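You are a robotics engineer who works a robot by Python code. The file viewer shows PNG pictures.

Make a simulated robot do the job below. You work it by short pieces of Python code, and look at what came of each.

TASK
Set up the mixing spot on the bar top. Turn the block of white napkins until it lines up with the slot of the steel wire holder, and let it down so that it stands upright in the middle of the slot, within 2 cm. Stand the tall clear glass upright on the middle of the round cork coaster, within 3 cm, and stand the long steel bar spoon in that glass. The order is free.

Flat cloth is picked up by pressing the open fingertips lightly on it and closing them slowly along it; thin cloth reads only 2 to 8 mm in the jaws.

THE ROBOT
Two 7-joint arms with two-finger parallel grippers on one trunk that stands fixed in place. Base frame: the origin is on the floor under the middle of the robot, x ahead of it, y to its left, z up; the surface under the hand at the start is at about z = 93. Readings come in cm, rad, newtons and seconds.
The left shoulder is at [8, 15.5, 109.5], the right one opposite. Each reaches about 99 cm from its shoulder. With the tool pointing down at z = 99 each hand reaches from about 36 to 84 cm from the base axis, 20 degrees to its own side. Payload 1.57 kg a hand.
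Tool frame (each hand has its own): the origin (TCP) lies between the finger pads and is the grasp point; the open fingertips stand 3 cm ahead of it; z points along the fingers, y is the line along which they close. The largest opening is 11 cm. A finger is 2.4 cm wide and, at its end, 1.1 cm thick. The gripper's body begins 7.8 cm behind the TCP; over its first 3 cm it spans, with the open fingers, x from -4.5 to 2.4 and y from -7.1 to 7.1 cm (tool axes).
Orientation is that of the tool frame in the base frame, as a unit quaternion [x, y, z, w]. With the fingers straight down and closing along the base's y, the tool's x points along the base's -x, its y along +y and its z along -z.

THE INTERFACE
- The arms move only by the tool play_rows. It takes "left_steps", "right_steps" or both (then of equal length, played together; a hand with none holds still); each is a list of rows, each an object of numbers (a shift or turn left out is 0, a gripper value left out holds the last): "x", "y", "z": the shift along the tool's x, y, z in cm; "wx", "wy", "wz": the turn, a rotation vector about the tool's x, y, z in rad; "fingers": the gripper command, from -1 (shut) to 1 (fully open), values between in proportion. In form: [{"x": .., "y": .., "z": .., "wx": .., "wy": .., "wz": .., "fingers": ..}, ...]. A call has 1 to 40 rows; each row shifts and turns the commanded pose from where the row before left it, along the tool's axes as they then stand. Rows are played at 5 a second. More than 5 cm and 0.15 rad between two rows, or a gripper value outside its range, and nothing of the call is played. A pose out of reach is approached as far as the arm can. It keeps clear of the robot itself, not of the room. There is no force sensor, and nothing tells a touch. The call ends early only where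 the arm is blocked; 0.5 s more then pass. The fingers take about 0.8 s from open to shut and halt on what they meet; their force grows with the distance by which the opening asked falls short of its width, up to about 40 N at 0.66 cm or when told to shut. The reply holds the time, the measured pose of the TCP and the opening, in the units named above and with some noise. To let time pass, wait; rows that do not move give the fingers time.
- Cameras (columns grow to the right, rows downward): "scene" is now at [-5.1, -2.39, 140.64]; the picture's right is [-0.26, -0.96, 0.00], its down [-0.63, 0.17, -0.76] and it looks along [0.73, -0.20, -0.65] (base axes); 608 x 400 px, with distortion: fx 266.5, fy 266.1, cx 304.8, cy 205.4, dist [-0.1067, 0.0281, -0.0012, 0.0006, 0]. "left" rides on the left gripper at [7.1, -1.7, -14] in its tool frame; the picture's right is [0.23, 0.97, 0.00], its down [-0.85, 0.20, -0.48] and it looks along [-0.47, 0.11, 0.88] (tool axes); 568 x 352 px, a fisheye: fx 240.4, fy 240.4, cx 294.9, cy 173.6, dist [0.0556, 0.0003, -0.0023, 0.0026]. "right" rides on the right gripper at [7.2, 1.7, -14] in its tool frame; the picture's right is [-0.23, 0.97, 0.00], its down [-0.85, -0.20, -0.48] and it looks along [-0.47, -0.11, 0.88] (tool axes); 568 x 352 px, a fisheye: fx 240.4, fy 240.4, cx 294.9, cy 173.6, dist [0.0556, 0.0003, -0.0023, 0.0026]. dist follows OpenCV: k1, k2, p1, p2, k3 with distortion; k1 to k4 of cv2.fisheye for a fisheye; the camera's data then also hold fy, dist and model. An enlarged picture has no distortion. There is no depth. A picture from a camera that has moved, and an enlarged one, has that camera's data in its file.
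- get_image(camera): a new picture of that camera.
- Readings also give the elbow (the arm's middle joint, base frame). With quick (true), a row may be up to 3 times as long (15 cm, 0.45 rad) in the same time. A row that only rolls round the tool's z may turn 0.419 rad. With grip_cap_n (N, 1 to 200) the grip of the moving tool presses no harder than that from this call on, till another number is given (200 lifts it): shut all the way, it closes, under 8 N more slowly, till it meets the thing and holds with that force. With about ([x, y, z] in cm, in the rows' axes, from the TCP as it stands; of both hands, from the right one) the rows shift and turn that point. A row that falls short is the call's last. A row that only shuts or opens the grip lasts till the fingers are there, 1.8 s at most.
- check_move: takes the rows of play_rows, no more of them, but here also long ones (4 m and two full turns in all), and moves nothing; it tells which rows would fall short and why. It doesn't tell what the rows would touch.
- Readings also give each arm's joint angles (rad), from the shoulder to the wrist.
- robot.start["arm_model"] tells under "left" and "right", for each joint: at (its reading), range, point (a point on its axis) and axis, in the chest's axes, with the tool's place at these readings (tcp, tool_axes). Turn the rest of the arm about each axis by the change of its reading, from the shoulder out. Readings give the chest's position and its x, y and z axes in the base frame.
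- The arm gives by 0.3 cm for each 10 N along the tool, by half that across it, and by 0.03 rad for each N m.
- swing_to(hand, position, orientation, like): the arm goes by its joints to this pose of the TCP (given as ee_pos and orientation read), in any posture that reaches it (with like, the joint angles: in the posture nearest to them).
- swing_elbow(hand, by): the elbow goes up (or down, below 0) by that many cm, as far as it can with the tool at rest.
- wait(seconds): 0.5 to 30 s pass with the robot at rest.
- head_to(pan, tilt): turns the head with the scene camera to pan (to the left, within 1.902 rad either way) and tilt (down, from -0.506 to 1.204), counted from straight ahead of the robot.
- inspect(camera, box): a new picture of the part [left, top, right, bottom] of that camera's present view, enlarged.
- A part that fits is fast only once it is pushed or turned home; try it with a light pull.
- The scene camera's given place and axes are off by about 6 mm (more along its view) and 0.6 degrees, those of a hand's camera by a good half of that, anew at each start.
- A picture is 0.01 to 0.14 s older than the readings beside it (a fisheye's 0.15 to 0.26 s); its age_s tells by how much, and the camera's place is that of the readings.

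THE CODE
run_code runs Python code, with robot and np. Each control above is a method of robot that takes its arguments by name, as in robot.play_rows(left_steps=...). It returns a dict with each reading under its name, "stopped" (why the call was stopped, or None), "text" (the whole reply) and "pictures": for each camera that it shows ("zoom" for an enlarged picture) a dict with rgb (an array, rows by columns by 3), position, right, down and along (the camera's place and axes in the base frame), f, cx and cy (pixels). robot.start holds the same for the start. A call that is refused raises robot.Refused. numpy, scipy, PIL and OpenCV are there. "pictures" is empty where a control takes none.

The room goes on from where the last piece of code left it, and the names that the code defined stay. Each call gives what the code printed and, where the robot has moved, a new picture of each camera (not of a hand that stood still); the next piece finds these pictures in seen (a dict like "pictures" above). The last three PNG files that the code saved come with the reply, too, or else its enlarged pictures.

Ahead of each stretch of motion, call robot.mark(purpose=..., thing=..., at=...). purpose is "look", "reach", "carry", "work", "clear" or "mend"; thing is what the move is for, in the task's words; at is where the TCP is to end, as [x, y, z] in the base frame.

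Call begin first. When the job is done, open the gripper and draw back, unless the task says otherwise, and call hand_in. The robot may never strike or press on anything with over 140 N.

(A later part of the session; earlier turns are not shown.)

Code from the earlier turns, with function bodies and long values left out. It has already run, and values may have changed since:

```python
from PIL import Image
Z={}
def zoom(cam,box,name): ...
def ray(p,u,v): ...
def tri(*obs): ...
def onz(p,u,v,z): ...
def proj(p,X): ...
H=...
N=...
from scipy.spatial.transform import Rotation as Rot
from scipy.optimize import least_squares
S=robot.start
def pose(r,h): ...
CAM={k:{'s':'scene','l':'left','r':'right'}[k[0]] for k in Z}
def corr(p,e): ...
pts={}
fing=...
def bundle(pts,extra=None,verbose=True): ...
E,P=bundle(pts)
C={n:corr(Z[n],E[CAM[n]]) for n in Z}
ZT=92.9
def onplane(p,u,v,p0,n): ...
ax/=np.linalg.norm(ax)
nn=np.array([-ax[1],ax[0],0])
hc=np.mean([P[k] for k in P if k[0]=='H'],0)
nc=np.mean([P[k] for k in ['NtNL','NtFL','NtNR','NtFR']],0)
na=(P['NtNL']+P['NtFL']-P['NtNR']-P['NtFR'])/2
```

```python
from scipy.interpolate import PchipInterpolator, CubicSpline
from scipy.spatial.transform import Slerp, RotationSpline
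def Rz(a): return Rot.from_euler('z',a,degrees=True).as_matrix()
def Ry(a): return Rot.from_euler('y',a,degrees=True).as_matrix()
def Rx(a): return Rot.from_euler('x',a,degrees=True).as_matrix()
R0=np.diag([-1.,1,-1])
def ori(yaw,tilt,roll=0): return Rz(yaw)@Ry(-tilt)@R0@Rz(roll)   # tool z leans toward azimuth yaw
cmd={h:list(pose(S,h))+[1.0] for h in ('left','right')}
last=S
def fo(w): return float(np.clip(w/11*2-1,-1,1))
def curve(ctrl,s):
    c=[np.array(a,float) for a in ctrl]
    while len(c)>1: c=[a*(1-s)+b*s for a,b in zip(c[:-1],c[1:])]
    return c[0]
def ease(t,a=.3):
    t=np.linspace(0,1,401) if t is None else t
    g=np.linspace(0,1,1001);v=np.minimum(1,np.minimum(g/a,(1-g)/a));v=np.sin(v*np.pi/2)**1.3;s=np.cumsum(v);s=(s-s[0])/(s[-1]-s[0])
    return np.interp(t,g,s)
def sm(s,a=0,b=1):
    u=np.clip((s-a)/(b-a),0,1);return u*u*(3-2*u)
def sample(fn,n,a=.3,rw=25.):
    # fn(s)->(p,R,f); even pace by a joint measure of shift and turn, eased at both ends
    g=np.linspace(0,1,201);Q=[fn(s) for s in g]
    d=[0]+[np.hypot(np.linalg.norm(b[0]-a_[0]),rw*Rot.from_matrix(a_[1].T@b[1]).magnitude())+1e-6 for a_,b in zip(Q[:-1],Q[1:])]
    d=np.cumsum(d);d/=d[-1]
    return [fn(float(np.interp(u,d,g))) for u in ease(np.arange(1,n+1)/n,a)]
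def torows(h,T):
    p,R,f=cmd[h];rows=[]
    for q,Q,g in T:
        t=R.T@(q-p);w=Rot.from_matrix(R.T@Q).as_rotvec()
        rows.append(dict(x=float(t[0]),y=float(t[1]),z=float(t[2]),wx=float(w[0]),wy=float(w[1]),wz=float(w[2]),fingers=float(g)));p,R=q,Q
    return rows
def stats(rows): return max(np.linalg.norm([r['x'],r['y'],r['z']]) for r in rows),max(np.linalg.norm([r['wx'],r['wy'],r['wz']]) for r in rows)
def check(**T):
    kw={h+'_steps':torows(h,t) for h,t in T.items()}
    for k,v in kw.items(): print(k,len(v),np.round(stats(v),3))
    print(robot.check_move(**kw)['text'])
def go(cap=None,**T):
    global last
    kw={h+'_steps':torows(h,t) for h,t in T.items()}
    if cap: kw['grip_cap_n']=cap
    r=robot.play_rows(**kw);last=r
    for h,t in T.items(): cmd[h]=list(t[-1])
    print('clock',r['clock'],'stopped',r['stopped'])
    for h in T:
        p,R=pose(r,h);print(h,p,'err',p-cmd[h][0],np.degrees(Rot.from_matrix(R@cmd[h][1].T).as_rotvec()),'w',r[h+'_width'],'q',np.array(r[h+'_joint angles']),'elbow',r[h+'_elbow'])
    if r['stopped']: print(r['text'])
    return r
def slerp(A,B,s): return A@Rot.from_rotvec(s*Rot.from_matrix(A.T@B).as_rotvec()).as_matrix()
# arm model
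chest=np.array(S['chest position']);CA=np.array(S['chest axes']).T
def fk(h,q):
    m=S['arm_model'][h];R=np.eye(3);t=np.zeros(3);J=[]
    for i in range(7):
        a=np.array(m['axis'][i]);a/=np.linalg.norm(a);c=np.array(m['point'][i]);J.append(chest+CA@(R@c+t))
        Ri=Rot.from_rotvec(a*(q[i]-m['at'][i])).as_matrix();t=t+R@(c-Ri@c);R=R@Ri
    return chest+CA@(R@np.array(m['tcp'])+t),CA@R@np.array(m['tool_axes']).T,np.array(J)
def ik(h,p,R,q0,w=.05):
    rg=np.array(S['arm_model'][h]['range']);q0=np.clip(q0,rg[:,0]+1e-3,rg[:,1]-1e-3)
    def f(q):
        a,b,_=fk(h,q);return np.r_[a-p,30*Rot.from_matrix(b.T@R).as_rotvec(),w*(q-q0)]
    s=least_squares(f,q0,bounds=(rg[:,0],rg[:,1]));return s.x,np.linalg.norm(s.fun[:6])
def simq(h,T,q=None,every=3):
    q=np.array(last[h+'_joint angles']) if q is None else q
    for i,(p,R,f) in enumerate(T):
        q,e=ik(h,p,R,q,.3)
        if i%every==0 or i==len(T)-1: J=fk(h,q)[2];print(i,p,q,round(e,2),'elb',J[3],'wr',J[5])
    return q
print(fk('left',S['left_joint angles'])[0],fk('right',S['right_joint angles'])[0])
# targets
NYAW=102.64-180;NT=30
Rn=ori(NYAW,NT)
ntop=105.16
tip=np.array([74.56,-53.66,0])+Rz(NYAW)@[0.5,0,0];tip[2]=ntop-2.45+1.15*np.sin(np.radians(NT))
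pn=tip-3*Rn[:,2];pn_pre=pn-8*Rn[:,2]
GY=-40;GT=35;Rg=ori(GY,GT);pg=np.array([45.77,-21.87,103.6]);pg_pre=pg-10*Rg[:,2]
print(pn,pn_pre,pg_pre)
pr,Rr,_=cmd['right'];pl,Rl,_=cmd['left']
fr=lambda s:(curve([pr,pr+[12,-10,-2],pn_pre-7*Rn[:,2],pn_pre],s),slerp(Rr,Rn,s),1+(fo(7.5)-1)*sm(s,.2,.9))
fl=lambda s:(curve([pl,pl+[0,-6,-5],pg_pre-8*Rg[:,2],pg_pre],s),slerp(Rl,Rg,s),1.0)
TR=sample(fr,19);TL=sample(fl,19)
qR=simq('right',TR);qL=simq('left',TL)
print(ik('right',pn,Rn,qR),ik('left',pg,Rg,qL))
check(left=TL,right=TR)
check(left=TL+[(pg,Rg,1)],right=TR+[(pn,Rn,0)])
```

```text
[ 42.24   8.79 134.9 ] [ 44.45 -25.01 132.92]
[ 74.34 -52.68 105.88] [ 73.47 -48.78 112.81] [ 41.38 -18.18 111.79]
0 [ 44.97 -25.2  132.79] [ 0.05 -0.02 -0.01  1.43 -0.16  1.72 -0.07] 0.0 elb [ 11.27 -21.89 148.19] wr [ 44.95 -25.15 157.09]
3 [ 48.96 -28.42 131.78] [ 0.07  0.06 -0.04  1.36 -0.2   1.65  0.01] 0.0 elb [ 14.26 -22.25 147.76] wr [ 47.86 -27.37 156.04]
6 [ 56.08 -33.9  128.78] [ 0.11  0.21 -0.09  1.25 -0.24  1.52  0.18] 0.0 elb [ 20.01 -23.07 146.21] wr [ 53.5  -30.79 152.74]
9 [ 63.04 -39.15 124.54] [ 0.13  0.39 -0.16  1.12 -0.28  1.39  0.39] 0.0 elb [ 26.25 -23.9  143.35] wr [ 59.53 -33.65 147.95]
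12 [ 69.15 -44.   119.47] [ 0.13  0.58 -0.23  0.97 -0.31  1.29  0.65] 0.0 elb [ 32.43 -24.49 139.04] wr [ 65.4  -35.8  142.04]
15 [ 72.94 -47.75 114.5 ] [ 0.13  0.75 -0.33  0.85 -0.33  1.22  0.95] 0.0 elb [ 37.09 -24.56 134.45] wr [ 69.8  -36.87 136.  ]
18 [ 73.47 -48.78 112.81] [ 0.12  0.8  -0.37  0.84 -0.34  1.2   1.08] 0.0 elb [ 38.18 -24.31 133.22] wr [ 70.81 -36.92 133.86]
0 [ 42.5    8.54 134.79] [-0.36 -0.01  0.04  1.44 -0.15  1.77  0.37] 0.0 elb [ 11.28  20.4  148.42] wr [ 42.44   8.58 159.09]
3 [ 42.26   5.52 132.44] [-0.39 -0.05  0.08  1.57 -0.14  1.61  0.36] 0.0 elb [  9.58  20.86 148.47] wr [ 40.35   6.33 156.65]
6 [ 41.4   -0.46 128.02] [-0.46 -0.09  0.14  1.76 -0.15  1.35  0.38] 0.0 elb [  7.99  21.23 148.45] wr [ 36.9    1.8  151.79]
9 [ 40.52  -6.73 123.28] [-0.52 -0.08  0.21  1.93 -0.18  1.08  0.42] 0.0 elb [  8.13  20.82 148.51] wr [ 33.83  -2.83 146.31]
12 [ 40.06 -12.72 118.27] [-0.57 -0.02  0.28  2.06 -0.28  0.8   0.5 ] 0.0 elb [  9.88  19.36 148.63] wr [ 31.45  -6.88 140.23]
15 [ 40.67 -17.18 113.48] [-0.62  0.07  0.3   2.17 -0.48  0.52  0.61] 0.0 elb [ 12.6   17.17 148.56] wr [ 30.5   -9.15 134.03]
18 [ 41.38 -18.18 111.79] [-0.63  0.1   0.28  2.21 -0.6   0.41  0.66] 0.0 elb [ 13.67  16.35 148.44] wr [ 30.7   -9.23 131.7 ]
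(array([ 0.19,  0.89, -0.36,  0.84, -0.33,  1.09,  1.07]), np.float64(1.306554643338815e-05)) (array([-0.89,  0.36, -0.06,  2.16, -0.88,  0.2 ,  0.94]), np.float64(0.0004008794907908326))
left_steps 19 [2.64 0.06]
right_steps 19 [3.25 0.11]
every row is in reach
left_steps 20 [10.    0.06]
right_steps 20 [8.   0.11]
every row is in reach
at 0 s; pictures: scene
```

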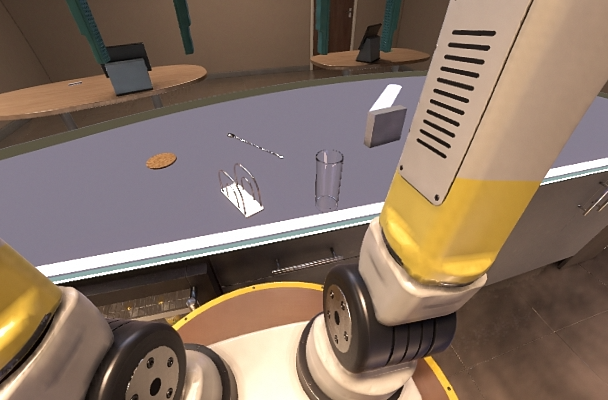

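```python
pL=np.array([52,40,125.]);RL=ori(-28,38)
fl=lambda s:(curve([pl,pl+[3,18,-2],pL],s),slerp(Rl,RL,s),1.0)
TL=sample(fl,19)
HY=25.0;Rh=ori(HY,NT)
ph=np.array([54.39,-0.35,0])+Rz(HY-NYAW)@((pn-[74.56,-53.66,0])*[1,1,0]);ph[2]=pn[2]+.4
up=np.array([0,0,1.])
GT=42;Rg=ori(50,GT);pg=np.array([45.77,-21.87,103.6]);Rc=ori(30,GT);pc=np.array([82.24,24.7,104.1])
SY=36.2;Rs=ori(SY,0);ps=np.array([77.4,-12.0,96.05])
def oriS(phi,el=0): return ori(phi,90-el,180)
def seq(W,step=4.):
    T=[];p,R,_=cmd['right']
    for q,Q in W:
        n=int(np.ceil(max(np.linalg.norm(q-p)/step,Rot.from_matrix(R.T@Q).magnitude()/.14)))
        T+=[(p+(q-p)*i/n,slerp(R,Q,i/n),0) for i in range(1,n+1)];p,R=q,Q
    return T
W=[(pn_pre,Rn),(pn,Rn),(pn+12*up,Rn),(ph+12*up,Rh),(ph,Rh),(ph+8*up,Rh),(pg-10*Rg[:,2]+2*up,Rg),(pg,Rg),(pg+8*up,Rg),(np.array([70,-10,112.]),Rc),(pc+6*up,Rc),(pc,Rc),(pc-12*Rc[:,2],Rc),(ps+8*up,Rs),(ps,Rs),(ps+15*up,Rs)]
q=np.array(S['right_joint angles']);p,R,_=cmd['right']
for w,Q in W:
    for i in range(1,7): q,e=ik('right',p+(w-p)*i/6,slerp(R,Q,i/6),q,.3)
    p,R=w,Q;J=fk('right',q)[2];print(w,q,round(e,2),J[3],J[5])
qs=q
for phi in (30,50,70):
  for sgn in (1,-1):
    Rend=oriS(phi);q=qs.copy();worst=0
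    for s in np.linspace(0,1,25):
        Q=ori(SY+(phi-SY)*s,90*s,sgn*180*s);q,e=ik('right',ps+15*up+(np.array([82.2,24.7,133])-ps-15*up)*s,Q,q,.3);worst=max(worst,e)
    print(phi,sgn,q,round(worst,2),fk('right',q)[2][3])
    for z in np.linspace(133,116,5): q,e=ik('right',np.array([82.2,24.7,z]),Rend,q,.3)
    print('    ',q,round(e,2),fk('right',q)[2][3])
Wr=[(w,Q,0) for w,Q in W]
check(right=Wr[:13],left=[(pL,RL,1)]*13)
```

```text
[ 73.47 -48.78 112.81] [ 0.13  0.79 -0.33  0.84 -0.38  1.21  1.09] 0.0 [ 38.04 -24.66 133.26] [ 70.8  -36.92 133.85]
[ 74.34 -52.68 105.88] [ 0.21  0.89 -0.32  0.84 -0.37  1.09  1.08] 0.0 [ 39.75 -26.84 129.86] [ 71.68 -40.83 126.93]
[ 74.34 -52.68 117.88] [ 0.28  1.01 -0.28  0.22 -0.32  1.54  0.9 ] 0.16 [ 41.56 -28.8  125.25] [ 71.5  -40.75 138.85]
[ 53.48  -0.77 118.28] [-0.22  0.01  0.17  2.   -0.17  0.68  0.03] 0.0 [ 11.84 -20.19 148.39] [ 42.46  -5.91 139.32]
[ 53.48  -0.77 106.28] [-0.23  0.15  0.12  2.22 -0.33  0.32  0.16] 0.0 [ 17.13 -18.94 147.63] [ 42.47  -5.91 127.32]
[ 53.48  -0.77 114.28] [-0.22  0.04  0.16  2.08 -0.2   0.56  0.05] 0.0 [ 13.14 -19.92 148.27] [ 42.47  -5.91 135.32]
[ 41.47 -27.   113.03] [-0.23 -0.21 -0.83  2.23  0.55  0.97 -1.81] 0.0 [  3.2  -25.63 147.22] [ 31.01 -39.44 131.09]
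[ 45.77 -21.87 103.6 ] [-0.26  0.1  -0.85  2.37  1.    0.82 -2.24] 0.0 [ 14.83 -22.78 147.57] [ 35.31 -34.32 121.66]
[ 45.77 -21.87 111.6 ] [-0.3  -0.12 -0.76  2.26  0.67  0.85 -1.8 ] 0.0 [  6.9  -24.79 147.72] [ 35.31 -34.32 129.66]
[ 70. -10. 112.] [-0.51  0.39 -0.64  1.8   0.94  0.56 -1.29] 0.0 [ 24.59 -14.45 145.2 ] [ 55.91 -18.12 130.05]
[ 82.24  24.7  110.1 ] [-0.81  1.09 -0.81  0.85  0.81  0.76 -0.4 ] 0.01 [ 34.83   5.91 128.9 ] [ 68.15  16.57 128.15]
[ 82.24  24.7  104.1 ] [-0.81  1.12 -0.75  0.95  0.86  0.63 -0.48] 0.0 [ 35.1    6.57 127.76] [ 68.15  16.57 122.15]
[ 75.29  20.69 113.02] [-0.97  0.83 -0.8   1.29  0.8   0.62 -0.55] 0.0 [ 27.84   4.1  137.35] [ 61.2   12.56 131.07]
[ 77.4  -12.   104.05] [-0.35  1.08 -0.83  0.72  0.55  1.51 -0.79] 0.0 [ 42.58  -8.62 127.11] [ 77.38 -12.   128.35]
[ 77.4  -12.    96.05] [-0.37  1.13 -0.82  0.88  0.58  1.33 -0.83] 0.0 [ 43.11  -7.19 125.39] [ 77.39 -12.   120.35]
[ 77.4  -12.   111.05] [-0.25  1.1  -0.82  0.38  0.57  1.76 -0.7 ] 0.01 [ 43.76 -11.86 125.67] [ 77.38 -12.   135.35]
30 1 [-1.01  0.85 -0.91  1.25  2.58  0.42  1.02] 0.0 [ 27.22   5.08 137.08]
     [-1.13  1.27 -1.29  1.44  2.86  0.75  1.23] 1.58 [ 27.46  15.14 124.94]
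30 -1 [-0.66  0.7  -0.23  1.25 -0.14 -0.3  -3.  ] 0.01 [ 30.68  -3.4  139.36]
     [-0.68  0.88 -0.29  1.46 -0.08 -0.67 -3.  ] 0.0 [ 34.11   0.26 134.47]
50 1 [-0.66  0.78 -0.5   1.13  2.06  0.67  1.2 ] 0.0 [ 32.99  -2.75 137.18]
     [-0.64  0.95 -0.48  1.35  2.43  0.89  0.77] 0.0 [ 36.24  -0.11 132.29]
50 -1 [ 0.1   1.    1.16  1.13 -1.13  0.05 -3.  ] 0.01 [ 42.04 -18.55 129.09]
     [-0.03  0.98  0.59  1.35 -0.88 -0.47 -3.  ] 0.0 [ 42.25 -15.45 128.98]
70 1 [-0.44  0.97 -0.4   0.71  1.77  1.03  1.53] 0.0 [ 39.75  -5.38 130.55]
     [-0.41  1.06 -0.32  1.02  1.95  1.09  1.07] 0.0 [ 41.48  -4.84 127.36]
70 -1 [ 0.21  1.33  1.72  1.24 -1.57  0.32 -3.  ] 7.63 [ 45.9  -21.32 118.58]
     [ 0.07  1.17  0.81  1.02 -2.1  -0.59 -2.02] 0.02 [ 45.27 -17.31 122.17]
right_steps 13 [55.95  1.79]
left_steps 13 [34.19  0.82]
every row is in reach
at 0 s; pictures: scene
```

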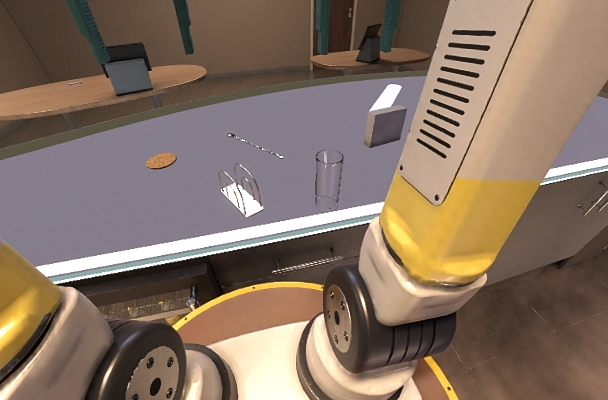

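```python
TR=sample(fr,17);TL=sample(fl,17)
print(stats(torows('right',TR)),stats(torows('left',TL)))
robot.mark(purpose='reach',thing='block of white napkins',at=[float(v) for v in pn_pre])
r=go(left=TL,right=TR)
```

```text
(np.float64(3.6349440831779924), np.float64(0.12119552164538987)) (np.float64(2.7174268186185824), np.float64(0.06542758463238493))
clock 4.8 stopped None
left [ 51.82  39.8  125.19] err [-0.18 -0.2   0.19] [ 0.03 -0.26  0.01] w 11.01 q [-0.03  0.02 -0.75  1.66  0.57  1.17 -1.4 ] elbow [11.87, 23.94, 147.83]
right [ 73.19 -48.84 113.02] err [-0.28 -0.06  0.21] [0.14 0.07 0.12] w 7.52 q [ 0.11  0.77 -0.37  0.88 -0.35  1.19  1.07] elbow [37.45, -24.21, 134.01]
at 5 s; pictures: scene, right, left
```

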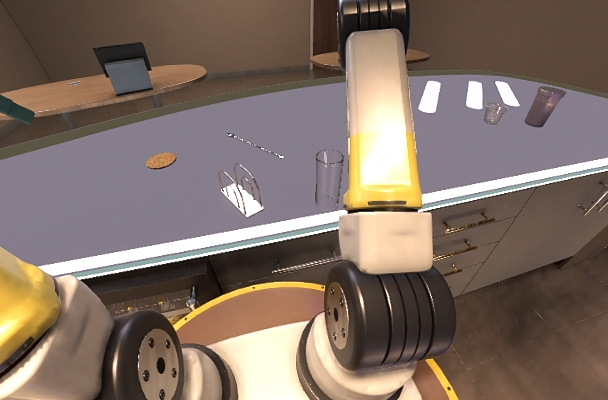

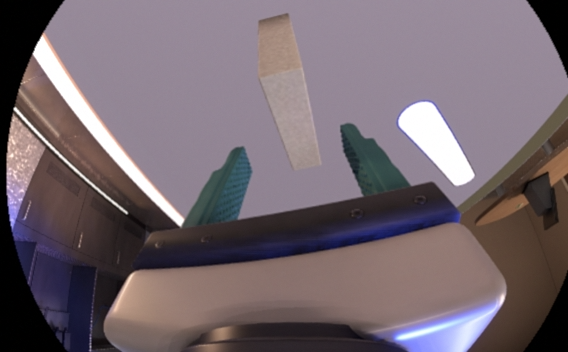

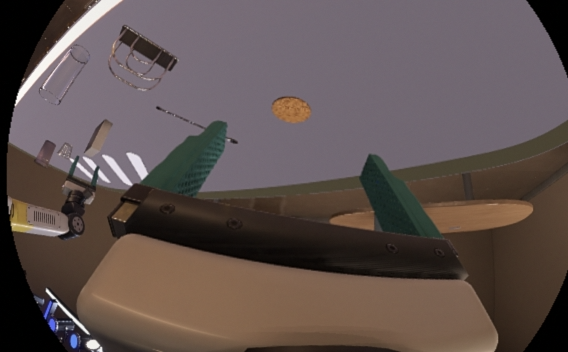

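```python
def zm(cam,box,name):
    global last
    r=robot.inspect(camera=cam,box=box);p=r['pictures']['zoom'];Z[name]=p;CAM[name]=cam;C[name]=corr(p,E[cam])
    Image.fromarray(p['rgb']).save(name+'.png');RD[name]=r
    return p
RD={}
zm('right',[235,5,335,100],'r2_napA');zm('right',[245,85,345,185],'r2_napB');zm('left',[95,15,190,105],'l2_holder')
print(RD['r2_napA']['text'])
for n in ('r2_napA','r2_napB'):
    print(n,{k:proj(C[n],P[k]).round(0) for k in P if k[0]=='N'})
print({k:proj(C['l2_holder'],P[k]).round(0) for k in P if k[0]=='H'})
```

```text
4.57 times; it has an f, cx and cy of its own
r2_napA {'NtNL': array([169., 456.]), 'NtFL': array([379., 409.]), 'NtNR': array([334., 898.]), 'NtFR': array([463., 876.]), 'NbNL': array([155., 126.]), 'NbFL': array([306.,  80.]), 'NbNR': array([298., 599.])}
r2_napB {'NtNL': array([ 82., -36.]), 'NtFL': array([331., -91.]), 'NtNR': array([278., 486.]), 'NtFR': array([430., 460.]), 'NbNL': array([  66., -426.]), 'NbFL': array([ 245., -480.]), 'NbNR': array([236., 134.])}
{'HNL': array([228., 164.]), 'HNR': array([218., 224.]), 'HFL': array([483., 345.]), 'HFR': array([461., 385.]), 'HsNL': array([305., 218.]), 'HsNR': array([289., 272.]), 'HsFL': array([426., 304.]), 'HsFR': array([404., 348.])}
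at 5 s; pictures: r2_napA.png, r2_napB.png, l2_holder.png
```

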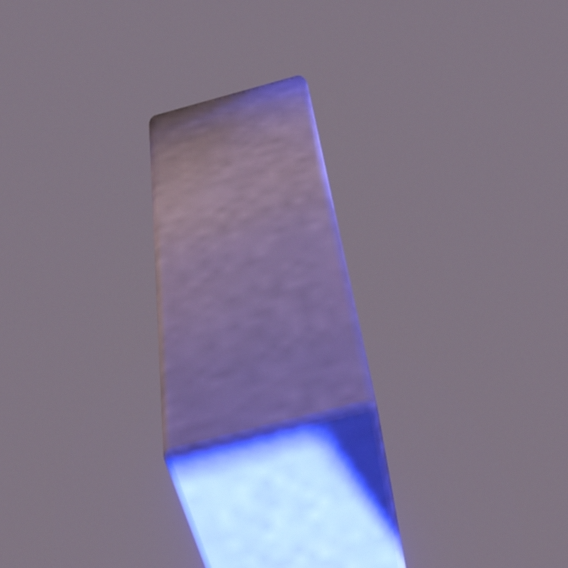

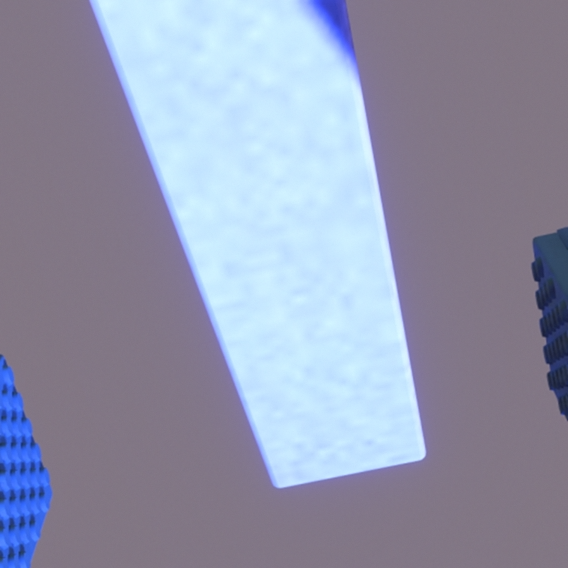

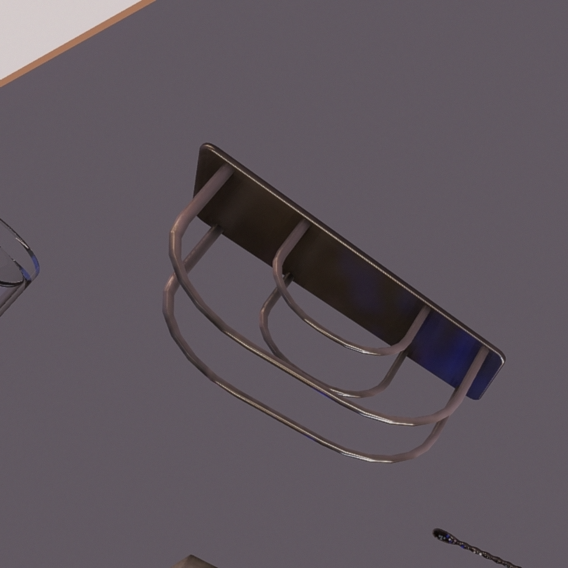

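```python
zm('left',[262,82,322,137],'l2_coast');zm('left',[148,80,248,170],'l2_spoon');zm('right',[205,130,275,200],'r2_f1')
print(proj(C['l2_coast'],P['C']),proj(C['l2_spoon'],P['Sdrop']),proj(C['l2_spoon'],[94.01,.28,93.5]))
p,R=pose(RD['r2_f1'],'right');print([proj(C['r2_f1'],p+R@[sx*1.14,-3.76-.07,3.02]) for sx in (1,-1)])
```

```text
[276.   292.97] [ 81.2  203.24] [492.89 386.47]
Traceback (most recent call last):
  File "code15", line 4, in <module>
    p,R=pose(RD['r2_f1'],'right');print([proj(C['r2_f1'],p+R@[sx*1.14,-3.76-.07,3.02]) for sx in (1,-1)])
        ~~~~^^^^^^^^^^^^^^^^^^^^^
  File "code9", line 5, in pose
    def pose(r,h): return np.array(r[h+'_ee_pos'],float),Rot.from_quat(r[h+'_orientation']).as_matrix()
                                   ~^^^^^^^^^^^^^
KeyError: 'right_ee_pos'
at 5 s; pictures: l2_coast.png, l2_spoon.png, r2_f1.png
```

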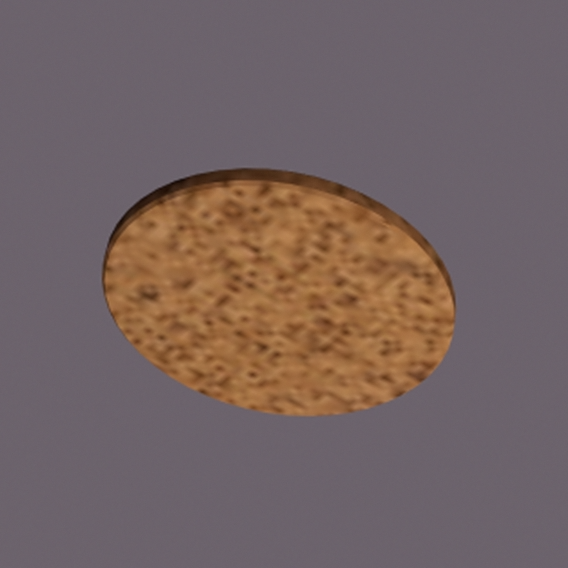

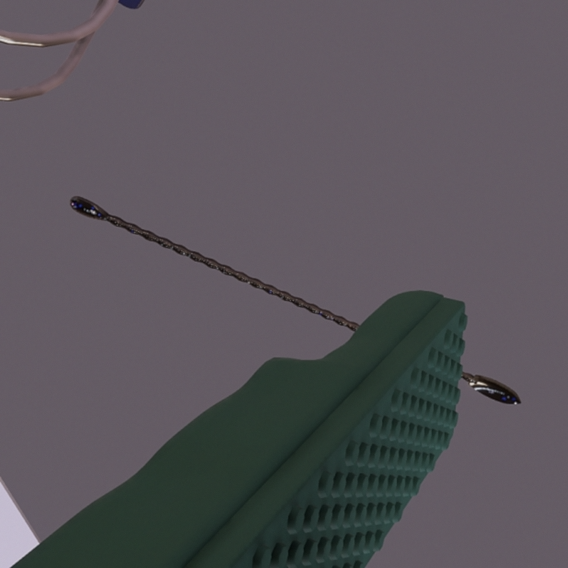

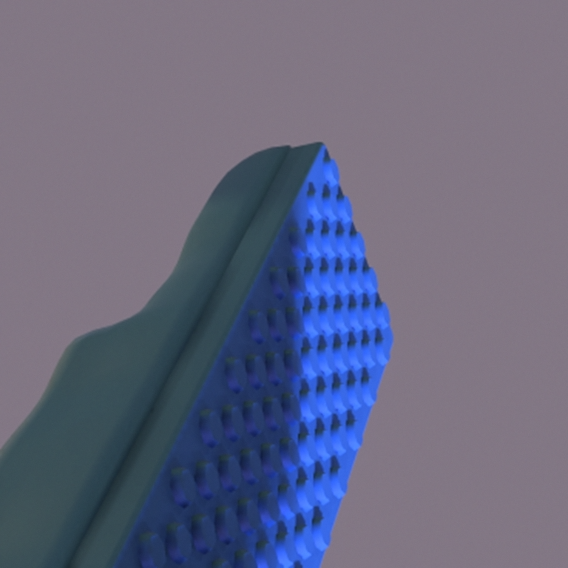

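```python
p,R=pose(last,'right');print([proj(C['r2_f1'],p+R@[sx*1.14,-3.76-.07,3.02]) for sx in (1,-1)])
print(Z['r2_f1']['position'],p+R@[7.2,1.7,-14],Z['l2_coast']['position'],pose(last,'left')[0]+pose(last,'left')[1]@[7.1,-1.7,-14])
pts['NtNL'].append(('r2_napA',165,457));pts['NtFL'].append(('r2_napA',376,404));pts['NbNL'].append(('r2_napA',148,118));pts['NbFL'].append(('r2_napA',305,73))
pts['NtNR'].append(('r2_napB',275,489));pts['NtFR'].append(('r2_napB',427,459))
for k,uv in {'HNL':(229,168),'HNR':(218,228),'HFL':(484,348),'HsNL':(305,222),'HsNR':(289,275),'HsFL':(427,308),'HsFR':(404,352)}.items(): pts[k].append(('l2_holder',*uv))
pts['C'].append(('l2_coast',279,298));pts['Sdrop'].append(('l2_spoon',84,206))
pts['Sneck']=[('s_spoon',486,284),('r_spoon',245,275),('l2_spoon',107,217)]
pts['Sbneck']=[('s_spoon',141,135),('l2_spoon',473,381)]
E,P=bundle(pts)
C={n:corr(Z[n],E[CAM[n]]) for n in Z}
nc=np.mean([P[k] for k in ['NtNL','NtFL','NtNR','NtFR']],0);na=(P['NtNL']+P['NtFL']-P['NtNR']-P['NtFR'])/2
print('nap',nc,np.linalg.norm(na),np.degrees(np.arctan2(na[1],na[0])),np.linalg.norm(P['NtNL']-P['NtFL']),np.linalg.norm(P['NtNR']-P['NtFR']))
print('in tool',R.T@(nc-p))
```

```text
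[array([322.34, 165.22]), array([390.66, 355.94])]
[ 71.98 -35.49 121.51] [ 71.94 -35.58 121.58] [ 38.62  45.29 131.77] [ 38.44  44.97 131.79]
cost 21.261484283819104 281 max 2.4512712695304164 finger [1.14 5.57 2.94]
scene [-0.09  0.06  1.72] [-0.22 -0.24  0.15]
left [-0.25 -0.03 -0.06] [-0.09  0.12  0.1 ]
right [-0.08  0.16 -0.38] [-0.16  0.34 -0.18]
HNL [47.73 -0.86 93.57] [0.09 0.07 0.1 ]
HNR [49.7  -5.09 93.58] [0.09 0.07 0.11]
HFL [59.07  4.42 93.57] [0.1  0.08 0.11]
HFR [61.09  0.24 93.55] [0.12 0.08 0.12]
HsNL [50.69  0.53 93.58] [0.1  0.07 0.11]
HsNR [52.66 -3.74 93.58] [0.09 0.07 0.11]
HsFL [56.15  3.05 93.55] [0.1  0.07 0.11]
HsFR [58.12 -1.19 93.61] [0.1  0.07 0.11]
NtNL [ 71.13 -46.77 105.42] [0.09 0.12 0.13]
NtFL [ 74.64 -46.03 105.41] [0.09 0.13 0.14]
NtNR [ 74.27 -60.87 105.41] [0.09 0.18 0.13]
NtFR [ 77.83 -60.21 105.4 ] [0.11 0.18 0.14]
NbNL [ 71.13 -46.76  93.23] [0.08 0.1  0.14]
NbFL [ 74.65 -45.97  93.18] [0.09 0.1  0.14]
NbNR [ 74.4  -60.96  93.2 ] [0.17 0.2  0.15]
Grim [ 45.8  -21.83 108.13] [0.09 0.08 0.14]
Sdrop [ 73.05 -15.23  93.5 ] [0.12 0.09 0.14]
C [82.29 24.79 93.68] [0.16 0.1  0.15]
Sneck [ 74.08 -14.5   93.49] [0.12 0.09 0.14]
Sbneck [92.6  -0.4  93.91] [0.22 0.13 0.19]
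nap [ 74.47 -53.47 105.41] 14.492478163167323 102.62840291731507 3.594353755068237 3.6232236447982724
in tool [-0.38  0.23  8.99]
at 5 s; pictures: none, as the robot has not moved
```

```python
def camR(p): 
    U,_,Vt=np.linalg.svd(np.array([p['right'],p['down'],p['along']],float).T);return U@Vt
MNT={}
for h in ('left','right'):
    p,R=pose(S,h);c=S['pictures'][h];MNT[h]=(R.T@(c['position']-p),R.T@camR(c));print(MNT[h])
def toolof(n):
    t,M=MNT[CAM[n]];R=camR(Z[n])@M.T;return Z[n]['position']-R@t,R
def intool(n):
    p,R=toolof(n);c=dict(C[n]);c['position']=R.T@(c['position']-p)
    for k in ('right','down','along'): c[k]=R.T@c[k]
    return c
for n,uvs,y in [('r_f1',[(324,143),(400,328)],-5.56),('r2_f1',[(323,142),(393,340)],-3.83)]:
    for uv in uvs: print(n,onplane(intool(n),*uv,np.array([0,y,0]),np.array([0,1,0])),onz(intool(n),*uv,2.94))
print(toolof('r2_f1')[0],toolof('r2_napA')[0],cmd['right'][0],toolof('l2_coast')[0])
```

```text
(array([  7.05,  -1.65, -13.89]), array([[ 0.23, -0.85, -0.47],
       [ 0.97,  0.2 ,  0.11],
       [-0.  , -0.48,  0.88]]))
(array([  7.12,   1.69, -14.01]), array([[-0.23, -0.85, -0.47],
       [ 0.97, -0.2 , -0.11],
       [-0.  , -0.48,  0.88]]))
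r_f1 [ 1.16 -5.56  2.91] [ 1.15 -5.57  2.94]
r_f1 [-1.17 -5.56  2.93] [-1.17 -5.56  2.94]
r2_f1 [ 1.14 -3.83  2.98] [ 1.15 -3.82  2.94]
r2_f1 [-1.2  -3.83  2.96] [-1.19 -3.82  2.94]
[ 73.22 -48.67 112.88] [ 73.22 -48.67 112.88] [ 73.47 -48.78 112.81] [ 51.87  40.12 125.22]
at 5 s; pictures: none, as the robot has not moved
```

```python
for i in range(4):
    r=robot.get_image(camera='right');print(r.keys(),r['text'][:200],r['pictures']['right']['position'])
r=robot.check_move(right_steps=[{'z':1}]);print(r.keys(),r['text'])
```

```text
dict_keys(['stopped', 'text', 'taken', 'pictures']) taken [ 71.98 -35.49 121.51]
dict_keys(['stopped', 'text', 'taken', 'pictures']) taken [ 71.98 -35.49 121.51]
dict_keys(['stopped', 'text', 'taken', 'pictures']) taken [ 71.98 -35.49 121.51]
dict_keys(['stopped', 'text', 'taken', 'pictures']) taken [ 71.98 -35.49 121.51]
dict_keys(['stopped', 'text', 'every row is in reach', 'pictures']) every row is in reach
at 5 s; pictures: scene
```

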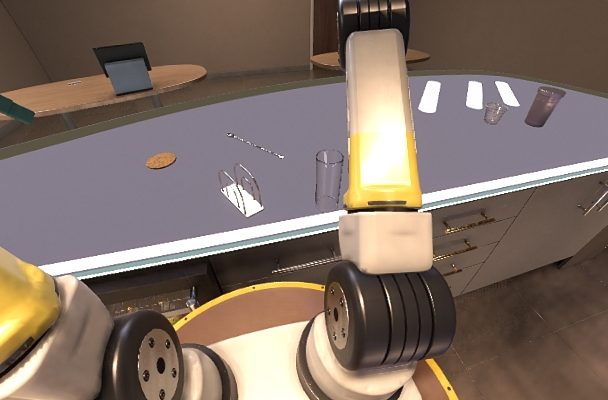

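```python
MNT['left']=(np.array([7.13,-1.68,-14.0]),MNT['left'][1]);MNT['right']=(np.array([7.16,1.68,-14.0]),MNT['right'][1])
S0=S;S=dict(S0)
for h,n in (('left','l_f1'),('right','r_f1')): S[h+'_ee_pos']=toolof(n)[0]
E,P=bundle(pts,verbose=False);C={n:corr(Z[n],E[CAM[n]]) for n in Z}
for k in P: print(k,P[k])
ax=(P['HFL']+P['HFR']+P['HsFL']+P['HsFR']-P['HNL']-P['HNR']-P['HsNL']-P['HsNR']);ax[2]=0;ax/=np.linalg.norm(ax);nn=np.array([-ax[1],ax[0],0])
hc=np.mean([P[k] for k in P if k[0]=='H'],0);HY=np.degrees(np.arctan2(ax[1],ax[0]));print(hc,HY)
for uv in [(215,325),(270,356),(330,389),(380,414)]: print('L',onplane(C['l2_holder'],*uv,hc+2.33*nn,nn))
for uv in [(215,381),(270,412),(330,445),(370,459)]: print('R',onplane(C['l2_holder'],*uv,hc-2.33*nn,nn))
nc=np.mean([P[k] for k in ['NtNL','NtFL','NtNR','NtFR']],0);na=(P['NtNL']+P['NtFL']-P['NtNR']-P['NtFR'])/2
NYAW=np.degrees(np.arctan2(na[1],na[0]))-180;print(nc,NYAW,toolof('r2_napA')[0])
```

```text
HNL [47.76 -0.88 93.59]
HNR [49.72 -5.11 93.6 ]
HFL [59.09  4.39 93.59]
HFR [61.11  0.22 93.57]
HsNL [50.71  0.51 93.6 ]
HsNR [52.68 -3.76 93.6 ]
HsFL [56.17  3.02 93.57]
HsFR [58.14 -1.21 93.63]
NtNL [ 71.14 -46.78 105.45]
NtFL [ 74.66 -46.04 105.44]
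NtNR [ 74.28 -60.88 105.45]
NtFR [ 77.84 -60.22 105.44]
NbNL [ 71.14 -46.78  93.26]
NbFL [ 74.66 -45.99  93.21]
NbNR [ 74.42 -61.    93.23]
Grim [ 45.83 -21.83 108.12]
Sdrop [ 73.05 -15.25  93.53]
C [82.3  24.73 93.7 ]
Sneck [ 74.07 -14.52  93.53]
Sbneck [92.59 -0.45 93.93]
[54.42 -0.35 93.59] 24.95381895767068
L [ 50.46   0.37 102.26]
L [ 52.42   1.29 102.17]
L [ 54.73   2.36 102.02]
L [ 56.77   3.31 101.74]
R [ 52.8   -3.68 102.31]
R [ 54.98  -2.66 102.33]
R [ 57.55  -1.47 102.3 ]
R [ 59.22  -0.69 101.79]
[ 74.48 -53.48 105.45] -77.39225062901754 [ 73.24 -48.7  112.91]
at 5 s; pictures: none, as the robot has not moved
```

```python
def rebase(h):
    r=robot.get_image(camera=h);Z['_']=r['pictures'][h];CAM['_']=h;p,R=toolof('_');del Z['_']
    print('rebase',h,p,p-cmd[h][0],np.degrees(Rot.from_matrix(R@cmd[h][1].T).as_rotvec()));cmd[h][0]=p;cmd[h][1]=R;return p,R
p0,Q0=rebase('right');f0=cmd['right'][2]
Rn=ori(NYAW,NT)
tip=nc+Rz(NYAW)@[0.5,0,0];tip[2]=nc[2]-2.5+1.15*np.sin(np.radians(NT));pn=tip-3*Rn[:,2]
T=sample(lambda s:(p0+(pn-p0)*s,slerp(Q0,Rn,s),f0+(fo(5.6)-f0)*s),6,a=.4)
T+=[(pn,Rn,-1)]
robot.mark(purpose='reach',thing='block of white napkins',at=[float(v) for v in pn])
r=go(cap=25,right=T)
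zm('right',[200,0,380,200],'r3_nap');print(toolof('r3_nap')[0],pn)
```

```text
rebase right [ 73.24 -48.7  112.91] [-0.23  0.08  0.1 ] [0.24 0.12 0.12]
clock 8.9 stopped None
right [ 74.5  -52.58 106.18] err [ 0.24 -0.08  0.06] [-0.24 -0.27 -0.02] w 0.01 q [ 0.18  0.87 -0.37  0.87 -0.33  1.07  1.07] elbow [39.82, -26.18, 130.34]
[ 74.46 -52.47 106.03] [ 74.26 -52.5  106.12]
at 9 s; pictures: scene, right, r3_nap.png
```

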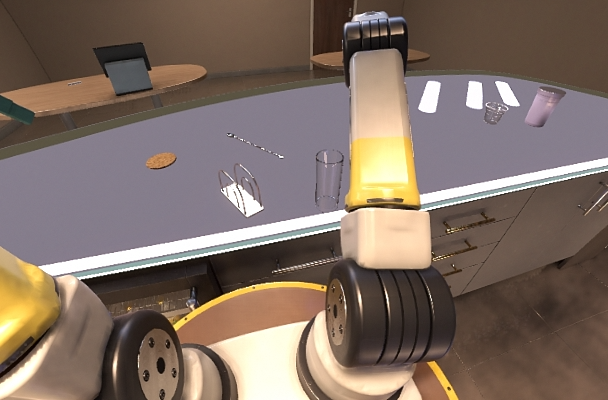

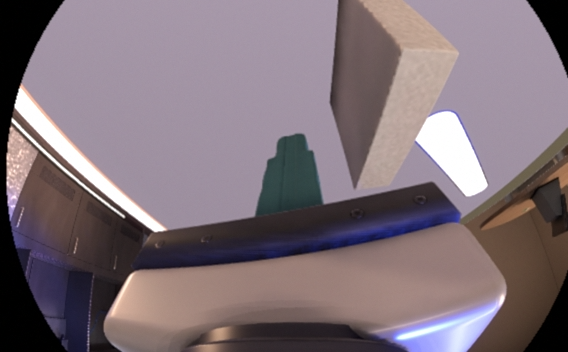

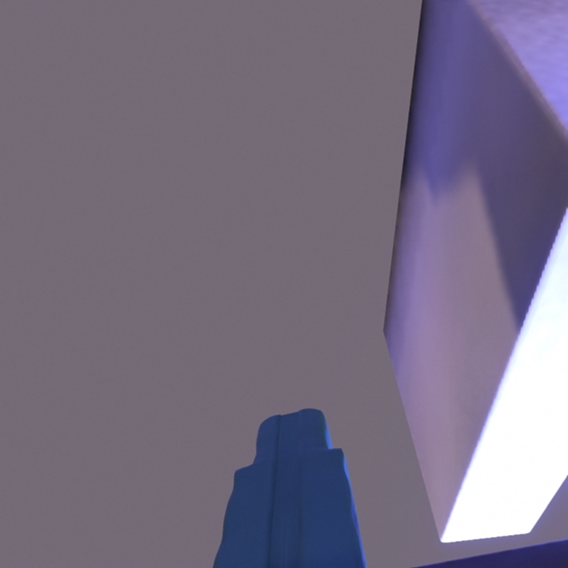

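```python
zm('right',[315,0,475,200],'r4_nap');zm('left',[50,105,140,215],'l4_nap')
r=robot.get_image(camera='right');Image.fromarray(r['pictures']['right']['rgb']).resize((1136,704),Image.LANCZOS).save('r4.png')
```

```text
at 9 s; pictures: r4_nap.png, l4_nap.png, r4.png
```

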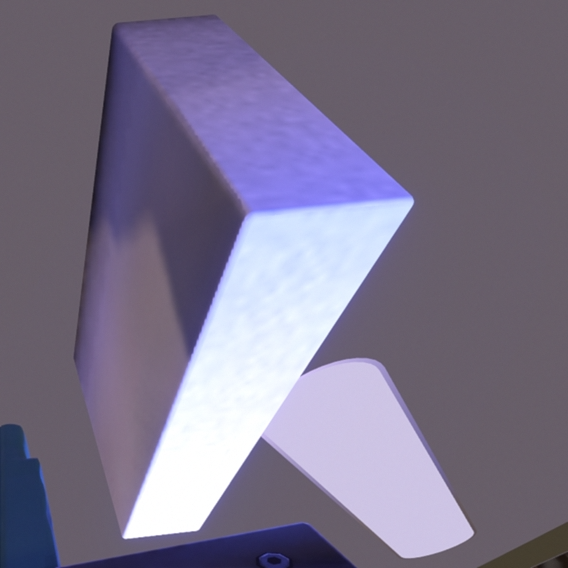

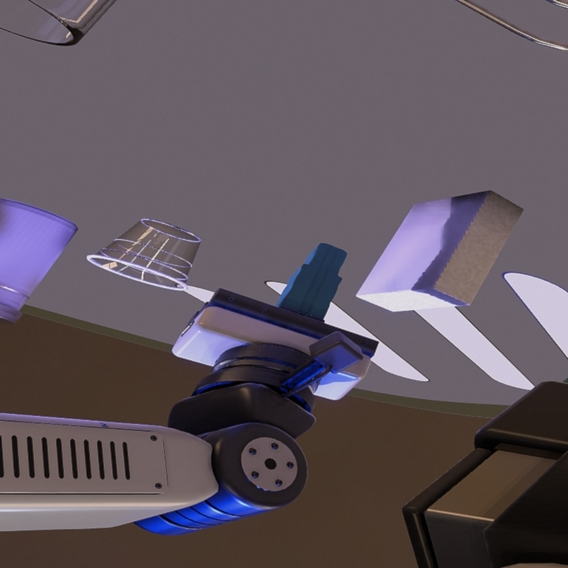

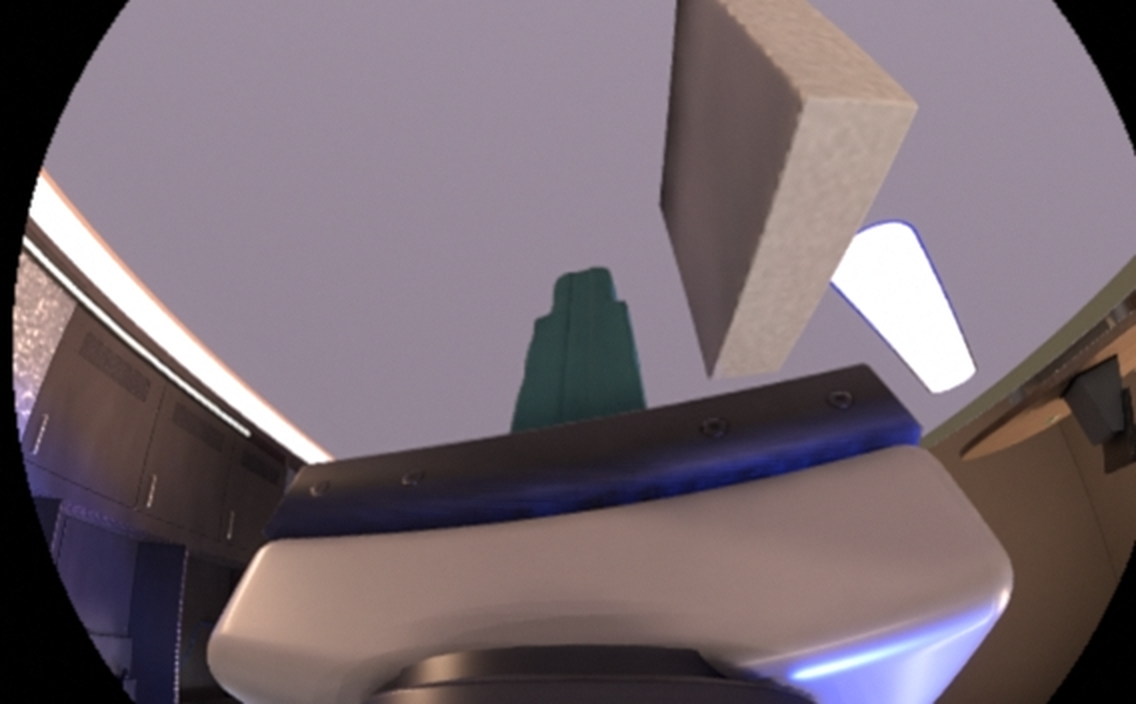

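```python
NL,NW,NH=14.5,3.6,12.22
def ncorner(x,k):  # x: cx,cy,ztop,yaw(deg of the direction L->R)
    a=np.array([np.cos(np.radians(x[3])),np.sin(np.radians(x[3])),0]);b=np.array([-a[1],a[0],0])
    return np.array([x[0],x[1],x[2]-(NH if k[0]=='b' else 0)])+a*NL/2*(1 if k[2]=='R' else -1)+b*NW/2*(1 if k[1]=='F' else -1)
obs=[('r4_nap','tNL',247,212),('r4_nap','tFL',415,199),('r4_nap','tNR',122,539),('r4_nap','tFR',200,530),('r4_nap','bNL',113,24),('r4_nap','bFL',216,15),('r4_nap','bNR',74,358)]
def fitn(obs,x0):
    s=least_squares(lambda x:np.concatenate([proj(C[n],ncorner(x,k))-[u,v] for n,k,u,v in obs]),x0);print(s.x,s.fun);return s.x
xn=fitn(obs,[80,-52,105.45,-70])
print({k:proj(C['l4_nap'],ncorner(xn,k)).round(0) for k in N})
print(tri((C['r4_nap'],122,539),(C['l4_nap'],356,295)),tri((C['r4_nap'],415,199),(C['l4_nap'],470,305)),tri((C['r4_nap'],113,24),(C['l4_nap'],491,190)))
q=np.array(last['right_joint angles'])
for t in (30,35,40,45,50):
  for off in (0,-1.5):
    Q=ori(xn[3],t);tp=np.array(xn[:3])+Rz(xn[3])@[0.5+off,0,0];tp[2]=xn[2]-2.5+1.15*np.sin(np.radians(t));p=tp-3*Q[:,2]
    print(t,off,p,ik('right',p,Q,q,.3),ik('right',p+[0,0,4],Q,q,.3)[0][3])
```

```text
[ 81.81 -51.28 105.2  -86.5 ] [ 2.22  2.84  1.11 -1.12  1.12 -1.56 -1.1  -1.86 -2.4   0.06 -1.95 -0.   -1.93 -0.69]
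{'tNL': array([438., 284.]), 'tFL': array([475., 301.]), 'tNR': array([361., 293.]), 'tFR': array([399., 308.]), 'bNL': array([494., 187.]), 'bFL': array([527., 206.]), 'bNR': array([418., 201.])}
(array([ 79.75, -57.26, 105.98]), array([0.13, 0.13])) (array([ 82.68, -43.66, 105.81]), array([0.11, 0.11])) (array([ 79.47, -44.04,  93.5 ]), array([0.03, 0.03]))
30 0 [ 81.75 -50.29 105.87] (array([ 0.23,  1.21, -0.37,  0.21, -0.29,  1.42,  1.18]), np.float64(3.1209028336525613)) 0.20991569811709695
30 -1.5 [ 81.66 -48.79 105.87] (array([ 0.21,  1.21, -0.37,  0.21, -0.29,  1.44,  1.19]), np.float64(2.7275015087967627)) 0.21011678049293625
35 0 [ 81.74 -50.06 105.82] (array([ 0.2 ,  1.23, -0.41,  0.21, -0.34,  1.4 ,  1.21]), np.float64(2.397496850930694)) 0.21026348247744708
35 -1.5 [ 81.65 -48.57 105.82] (array([ 0.18,  1.23, -0.41,  0.21, -0.34,  1.42,  1.23]), np.float64(2.029384467932773)) 0.2104930084700752
40 0 [ 81.73 -49.86 105.74] (array([ 0.18,  1.25, -0.45,  0.21, -0.39,  1.38,  1.25]), np.float64(1.7221917210894648)) 0.21074950841111806
40 -1.5 [ 81.63 -48.36 105.74] (array([ 0.16,  1.25, -0.45,  0.21, -0.39,  1.4 ,  1.26]), np.float64(1.3785676639681024)) 0.2111684107037122
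45 0 [ 81.71 -49.67 105.63] (array([ 0.15,  1.27, -0.49,  0.21, -0.43,  1.37,  1.29]), np.float64(1.1012551960249326)) 0.21162234049215622
45 -1.5 [ 81.62 -48.17 105.63] (array([ 0.13,  1.27, -0.49,  0.22, -0.44,  1.39,  1.3 ]), np.float64(0.7811601469497309)) 0.21232989375605374
50 0 [ 81.7  -49.49 105.51] (array([ 0.13,  1.29, -0.54,  0.22, -0.48,  1.35,  1.33]), np.float64(0.5412493617968729)) 0.21326331211692526
50 -1.5 [ 81.61 -47.99 105.51] (array([ 0.11,  1.29, -0.54,  0.23, -0.48,  1.37,  1.34]), np.float64(0.24562736176074149)) 0.2150275191612905
at 9 s; pictures: none, as the robot has not moved
```

```python
s=least_squares(lambda x:np.concatenate([proj(C[n],ncorner([x[0],x[1],105.45,x[2]],k))-[u,v] for n,k,u,v in obs]),[81,-51,-86]);print(s.x,s.fun)
xn=np.array([s.x[0],s.x[1],105.45,s.x[2]])
def ngrasp(xn,t,az,off,depth=2.5):
    Q=ori(az,t);tp=np.array(xn[:3])+Rz(xn[3])@[off,0,0]+Rz(az)@[0.9,0,0];tp[2]=xn[2]-depth+1.15*np.sin(np.radians(t));return tp-3*Q[:,2],Q
for t,az,off in [(33,-72,-1.5),(36,-75,-1.5),(36,-73,-1.5),(38,-75,-2),(38,-77,-2),(40,-77,-2)]:
    p,Q=ngrasp(xn,t,az,off);a=ik('right',p,Q,q,.3);print(t,az,off,p,a[0],round(a[1],2),ik('right',p-6*Q[:,2],Q,q,.3)[0][3])
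    p2,Q2=ngrasp([hc[0],hc[1],105.81,HY],t,HY,off);b=ik('right',p2,Q2,np.array([-0.23,0.15,0.12,2.22,-0.33,0.32,0.16]),.3);print('      holder',b[0],round(b[1],2))
    print('   ',robot.check_move(right_steps=torows('right',[(p-6*Q[:,2],Q,0),(p,Q,0),(p+[-5,3,6],Q,0),(p2+[0,0,11],Q2,0),(p2,Q2,0)]))['text'])
```

```text
[ 81.68 -51.18 -86.27] [ 1.44  4.8   4.66 -0.33  0.75  2.45 -0.6   1.88 -4.82 -1.42 -2.76 -2.21 -2.62  1.  ]
33 -72 -1.5 [ 81.35 -48.98 106.09] [ 0.2   1.15 -0.34  0.33 -0.31  1.29  0.99] 0.04 0.4464337555778801
      holder [-0.24  0.1   0.1   2.29 -0.36  0.24  0.19] 0.0
    every row is in reach
36 -75 -1.5 [ 81.36 -48.85 106.05] [ 0.17  1.14 -0.38  0.38 -0.35  1.26  1.07] 0.03 0.48629530662592135
      holder [-0.27  0.09  0.06  2.34 -0.43  0.16  0.25] 0.01
    every row is in reach
36 -73 -1.5 [ 81.33 -48.86 106.05] [ 0.15  1.09 -0.38  0.48 -0.36  1.2   1.06] 0.01 0.5764008765578573
      holder [-0.27  0.09  0.06  2.34 -0.43  0.16  0.25] 0.01
    every row is in reach
38 -75 -2 [ 81.3  -48.27 106.02] [ 0.12  1.09 -0.41  0.52 -0.38  1.18  1.13] 0.01 0.6039106257851591
      holder [-0.32  0.07 -0.01  2.38 -0.52  0.1   0.33] 0.02
    every row is in reach
38 -77 -2 [ 81.33 -48.26 106.02] [ 0.14  1.13 -0.41  0.43 -0.37  1.25  1.14] 0.02 0.5134535110243443
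      holder [-0.32  0.07 -0.01  2.38 -0.52  0.1   0.33] 0.02
    every row is in reach
40 -77 -2 [ 81.32 -48.18 105.99] [ 0.1   1.1  -0.44  0.52 -0.4   1.19  1.18] 0.01 0.5989032167503995
      holder [-0.56  0.06 -0.25  2.4  -0.58  0.04  0.39] 0.06
    every row is in reach
at 9 s; pictures: scene
```

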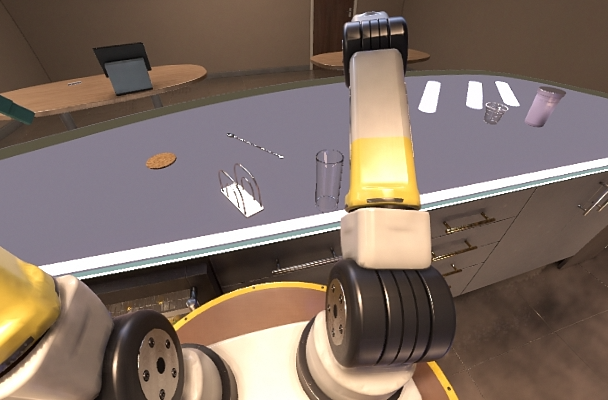

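```python
po,Qo,_=TR[-1];D=Qo@Q0.T
cmd['right'][0]=po+D@(cmd['right'][0]-p0);cmd['right'][1]=D@cmd['right'][1];print(cmd['right'][0])
NT=35;NAZ=-73.5;NOFF=-1.5
pn,Rn=ngrasp(xn,NT,NAZ,NOFF)
pa,Qa,_=cmd['right']
ctrl=[pa,pa-9*Qa[:,2],pa-9*Qa[:,2]+[2,0,0],pn-9*Rn[:,2]+[.5,0,0],pn-7*Rn[:,2],pn]
fn=lambda s:(curve(ctrl,s),slerp(Qa,Rn,sm(s,0,.7)),-1+(fo(7.6)+1)*sm(s,.0,.4))
T=sample(fn,16,a=.3)
def nbox(X,x):  # distance of a point from the block
    a=np.array([np.cos(np.radians(x[3])),np.sin(np.radians(x[3])),0]);b=np.array([-a[1],a[0],0]);d=X-np.array([x[0],x[1],x[2]-NH/2])
    return np.linalg.norm(np.maximum(np.abs([d@a,d@b,d[2]])-[NL/2,NW/2,NH/2],0))
for p,Q,f in T:
    w=(f+1)*2.75
    d=min(nbox(p+Q@[sx*1.2,sy*(w+t),z],xn) for sx in(-1,1) for sy in(-1,1) for t in(0,.5,1.1) for z in(3,1.5,0))
    print(p,round(2*w,1),round(d,2))
print(stats(torows('right',T)),robot.check_move(right_steps=torows('right',T))['text'])
```

```text
[ 74.5  -52.62 106.04]
[ 74.48 -52.53 106.19] 0.0 3.99
[ 74.41 -52.21 106.75] 0.0 4.01
[ 74.33 -51.65 107.73] 0.3 3.95
[ 74.29 -50.89 109.02] 1.0 3.9
[ 74.42 -49.99 110.43] 2.5 3.46
[ 74.85 -49.01 111.7 ] 4.7 3.35
[ 75.7  -47.98 112.59] 7.0 3.97
[ 76.88 -47.   112.95] 7.6 4.34
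[ 78.24 -46.19 112.71] 7.6 4.11
[ 79.54 -45.87 111.76] 7.6 3.18
[ 80.34 -46.28 110.33] 7.6 2.04
[ 80.77 -47.05 108.9 ] 7.6 1.47
[ 81.04 -47.84 107.65] 7.6 1.49
[ 81.22 -48.45 106.73] 7.6 1.53
[ 81.32 -48.8  106.2 ] 7.6 1.49
[ 81.35 -48.89 106.07] 7.6 1.49
(np.float64(1.6882074846677906), np.float64(0.024623730734311667)) every row is in reach
at 9 s; pictures: scene
```

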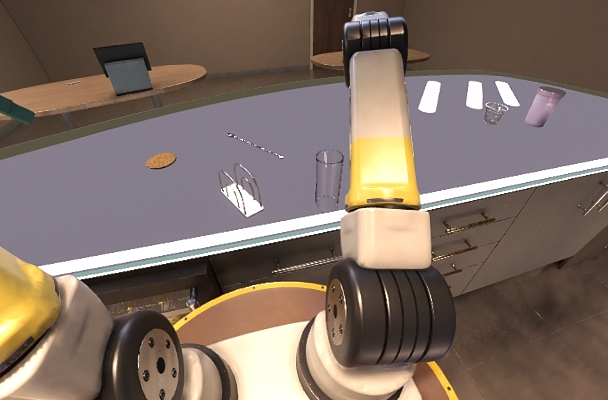

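```python
fn=lambda s:(curve(ctrl,s),slerp(Qa,Rn,sm(s,0,.7)),-1+(fo(7.6)+1)*sm(s,.0,.25))
T=sample(fn,15,a=.3)
robot.mark(purpose='mend',thing='block of white napkins',at=[float(v) for v in pn])
r=go(right=T)
zm('right',[200,0,380,210],'r5_nap');print(toolof('r5_nap')[0],pn)
print({k:proj(C['r5_nap'],ncorner(xn,k)).round(0) for k in N})
```

```text
clock 12.9 stopped None
right [ 81.28 -48.9  106.17] err [-0.07 -0.01  0.1 ] [ 0.31  0.16 -0.17] w 7.55 q [ 0.16  1.09 -0.37  0.46 -0.34  1.23  1.05] elbow [43.7, -25.01, 123.03]
[ 81.31 -48.86 106.02] [ 81.35 -48.89 106.07]
{'tNL': array([231., 341.]), 'tFL': array([390., 330.]), 'tNR': array([254., 560.]), 'tFR': array([331., 551.]), 'bNL': array([204.,  54.]), 'bFL': array([314.,  52.]), 'bNR': array([234., 354.])}
at 13 s; pictures: scene, right, r5_nap.png
```

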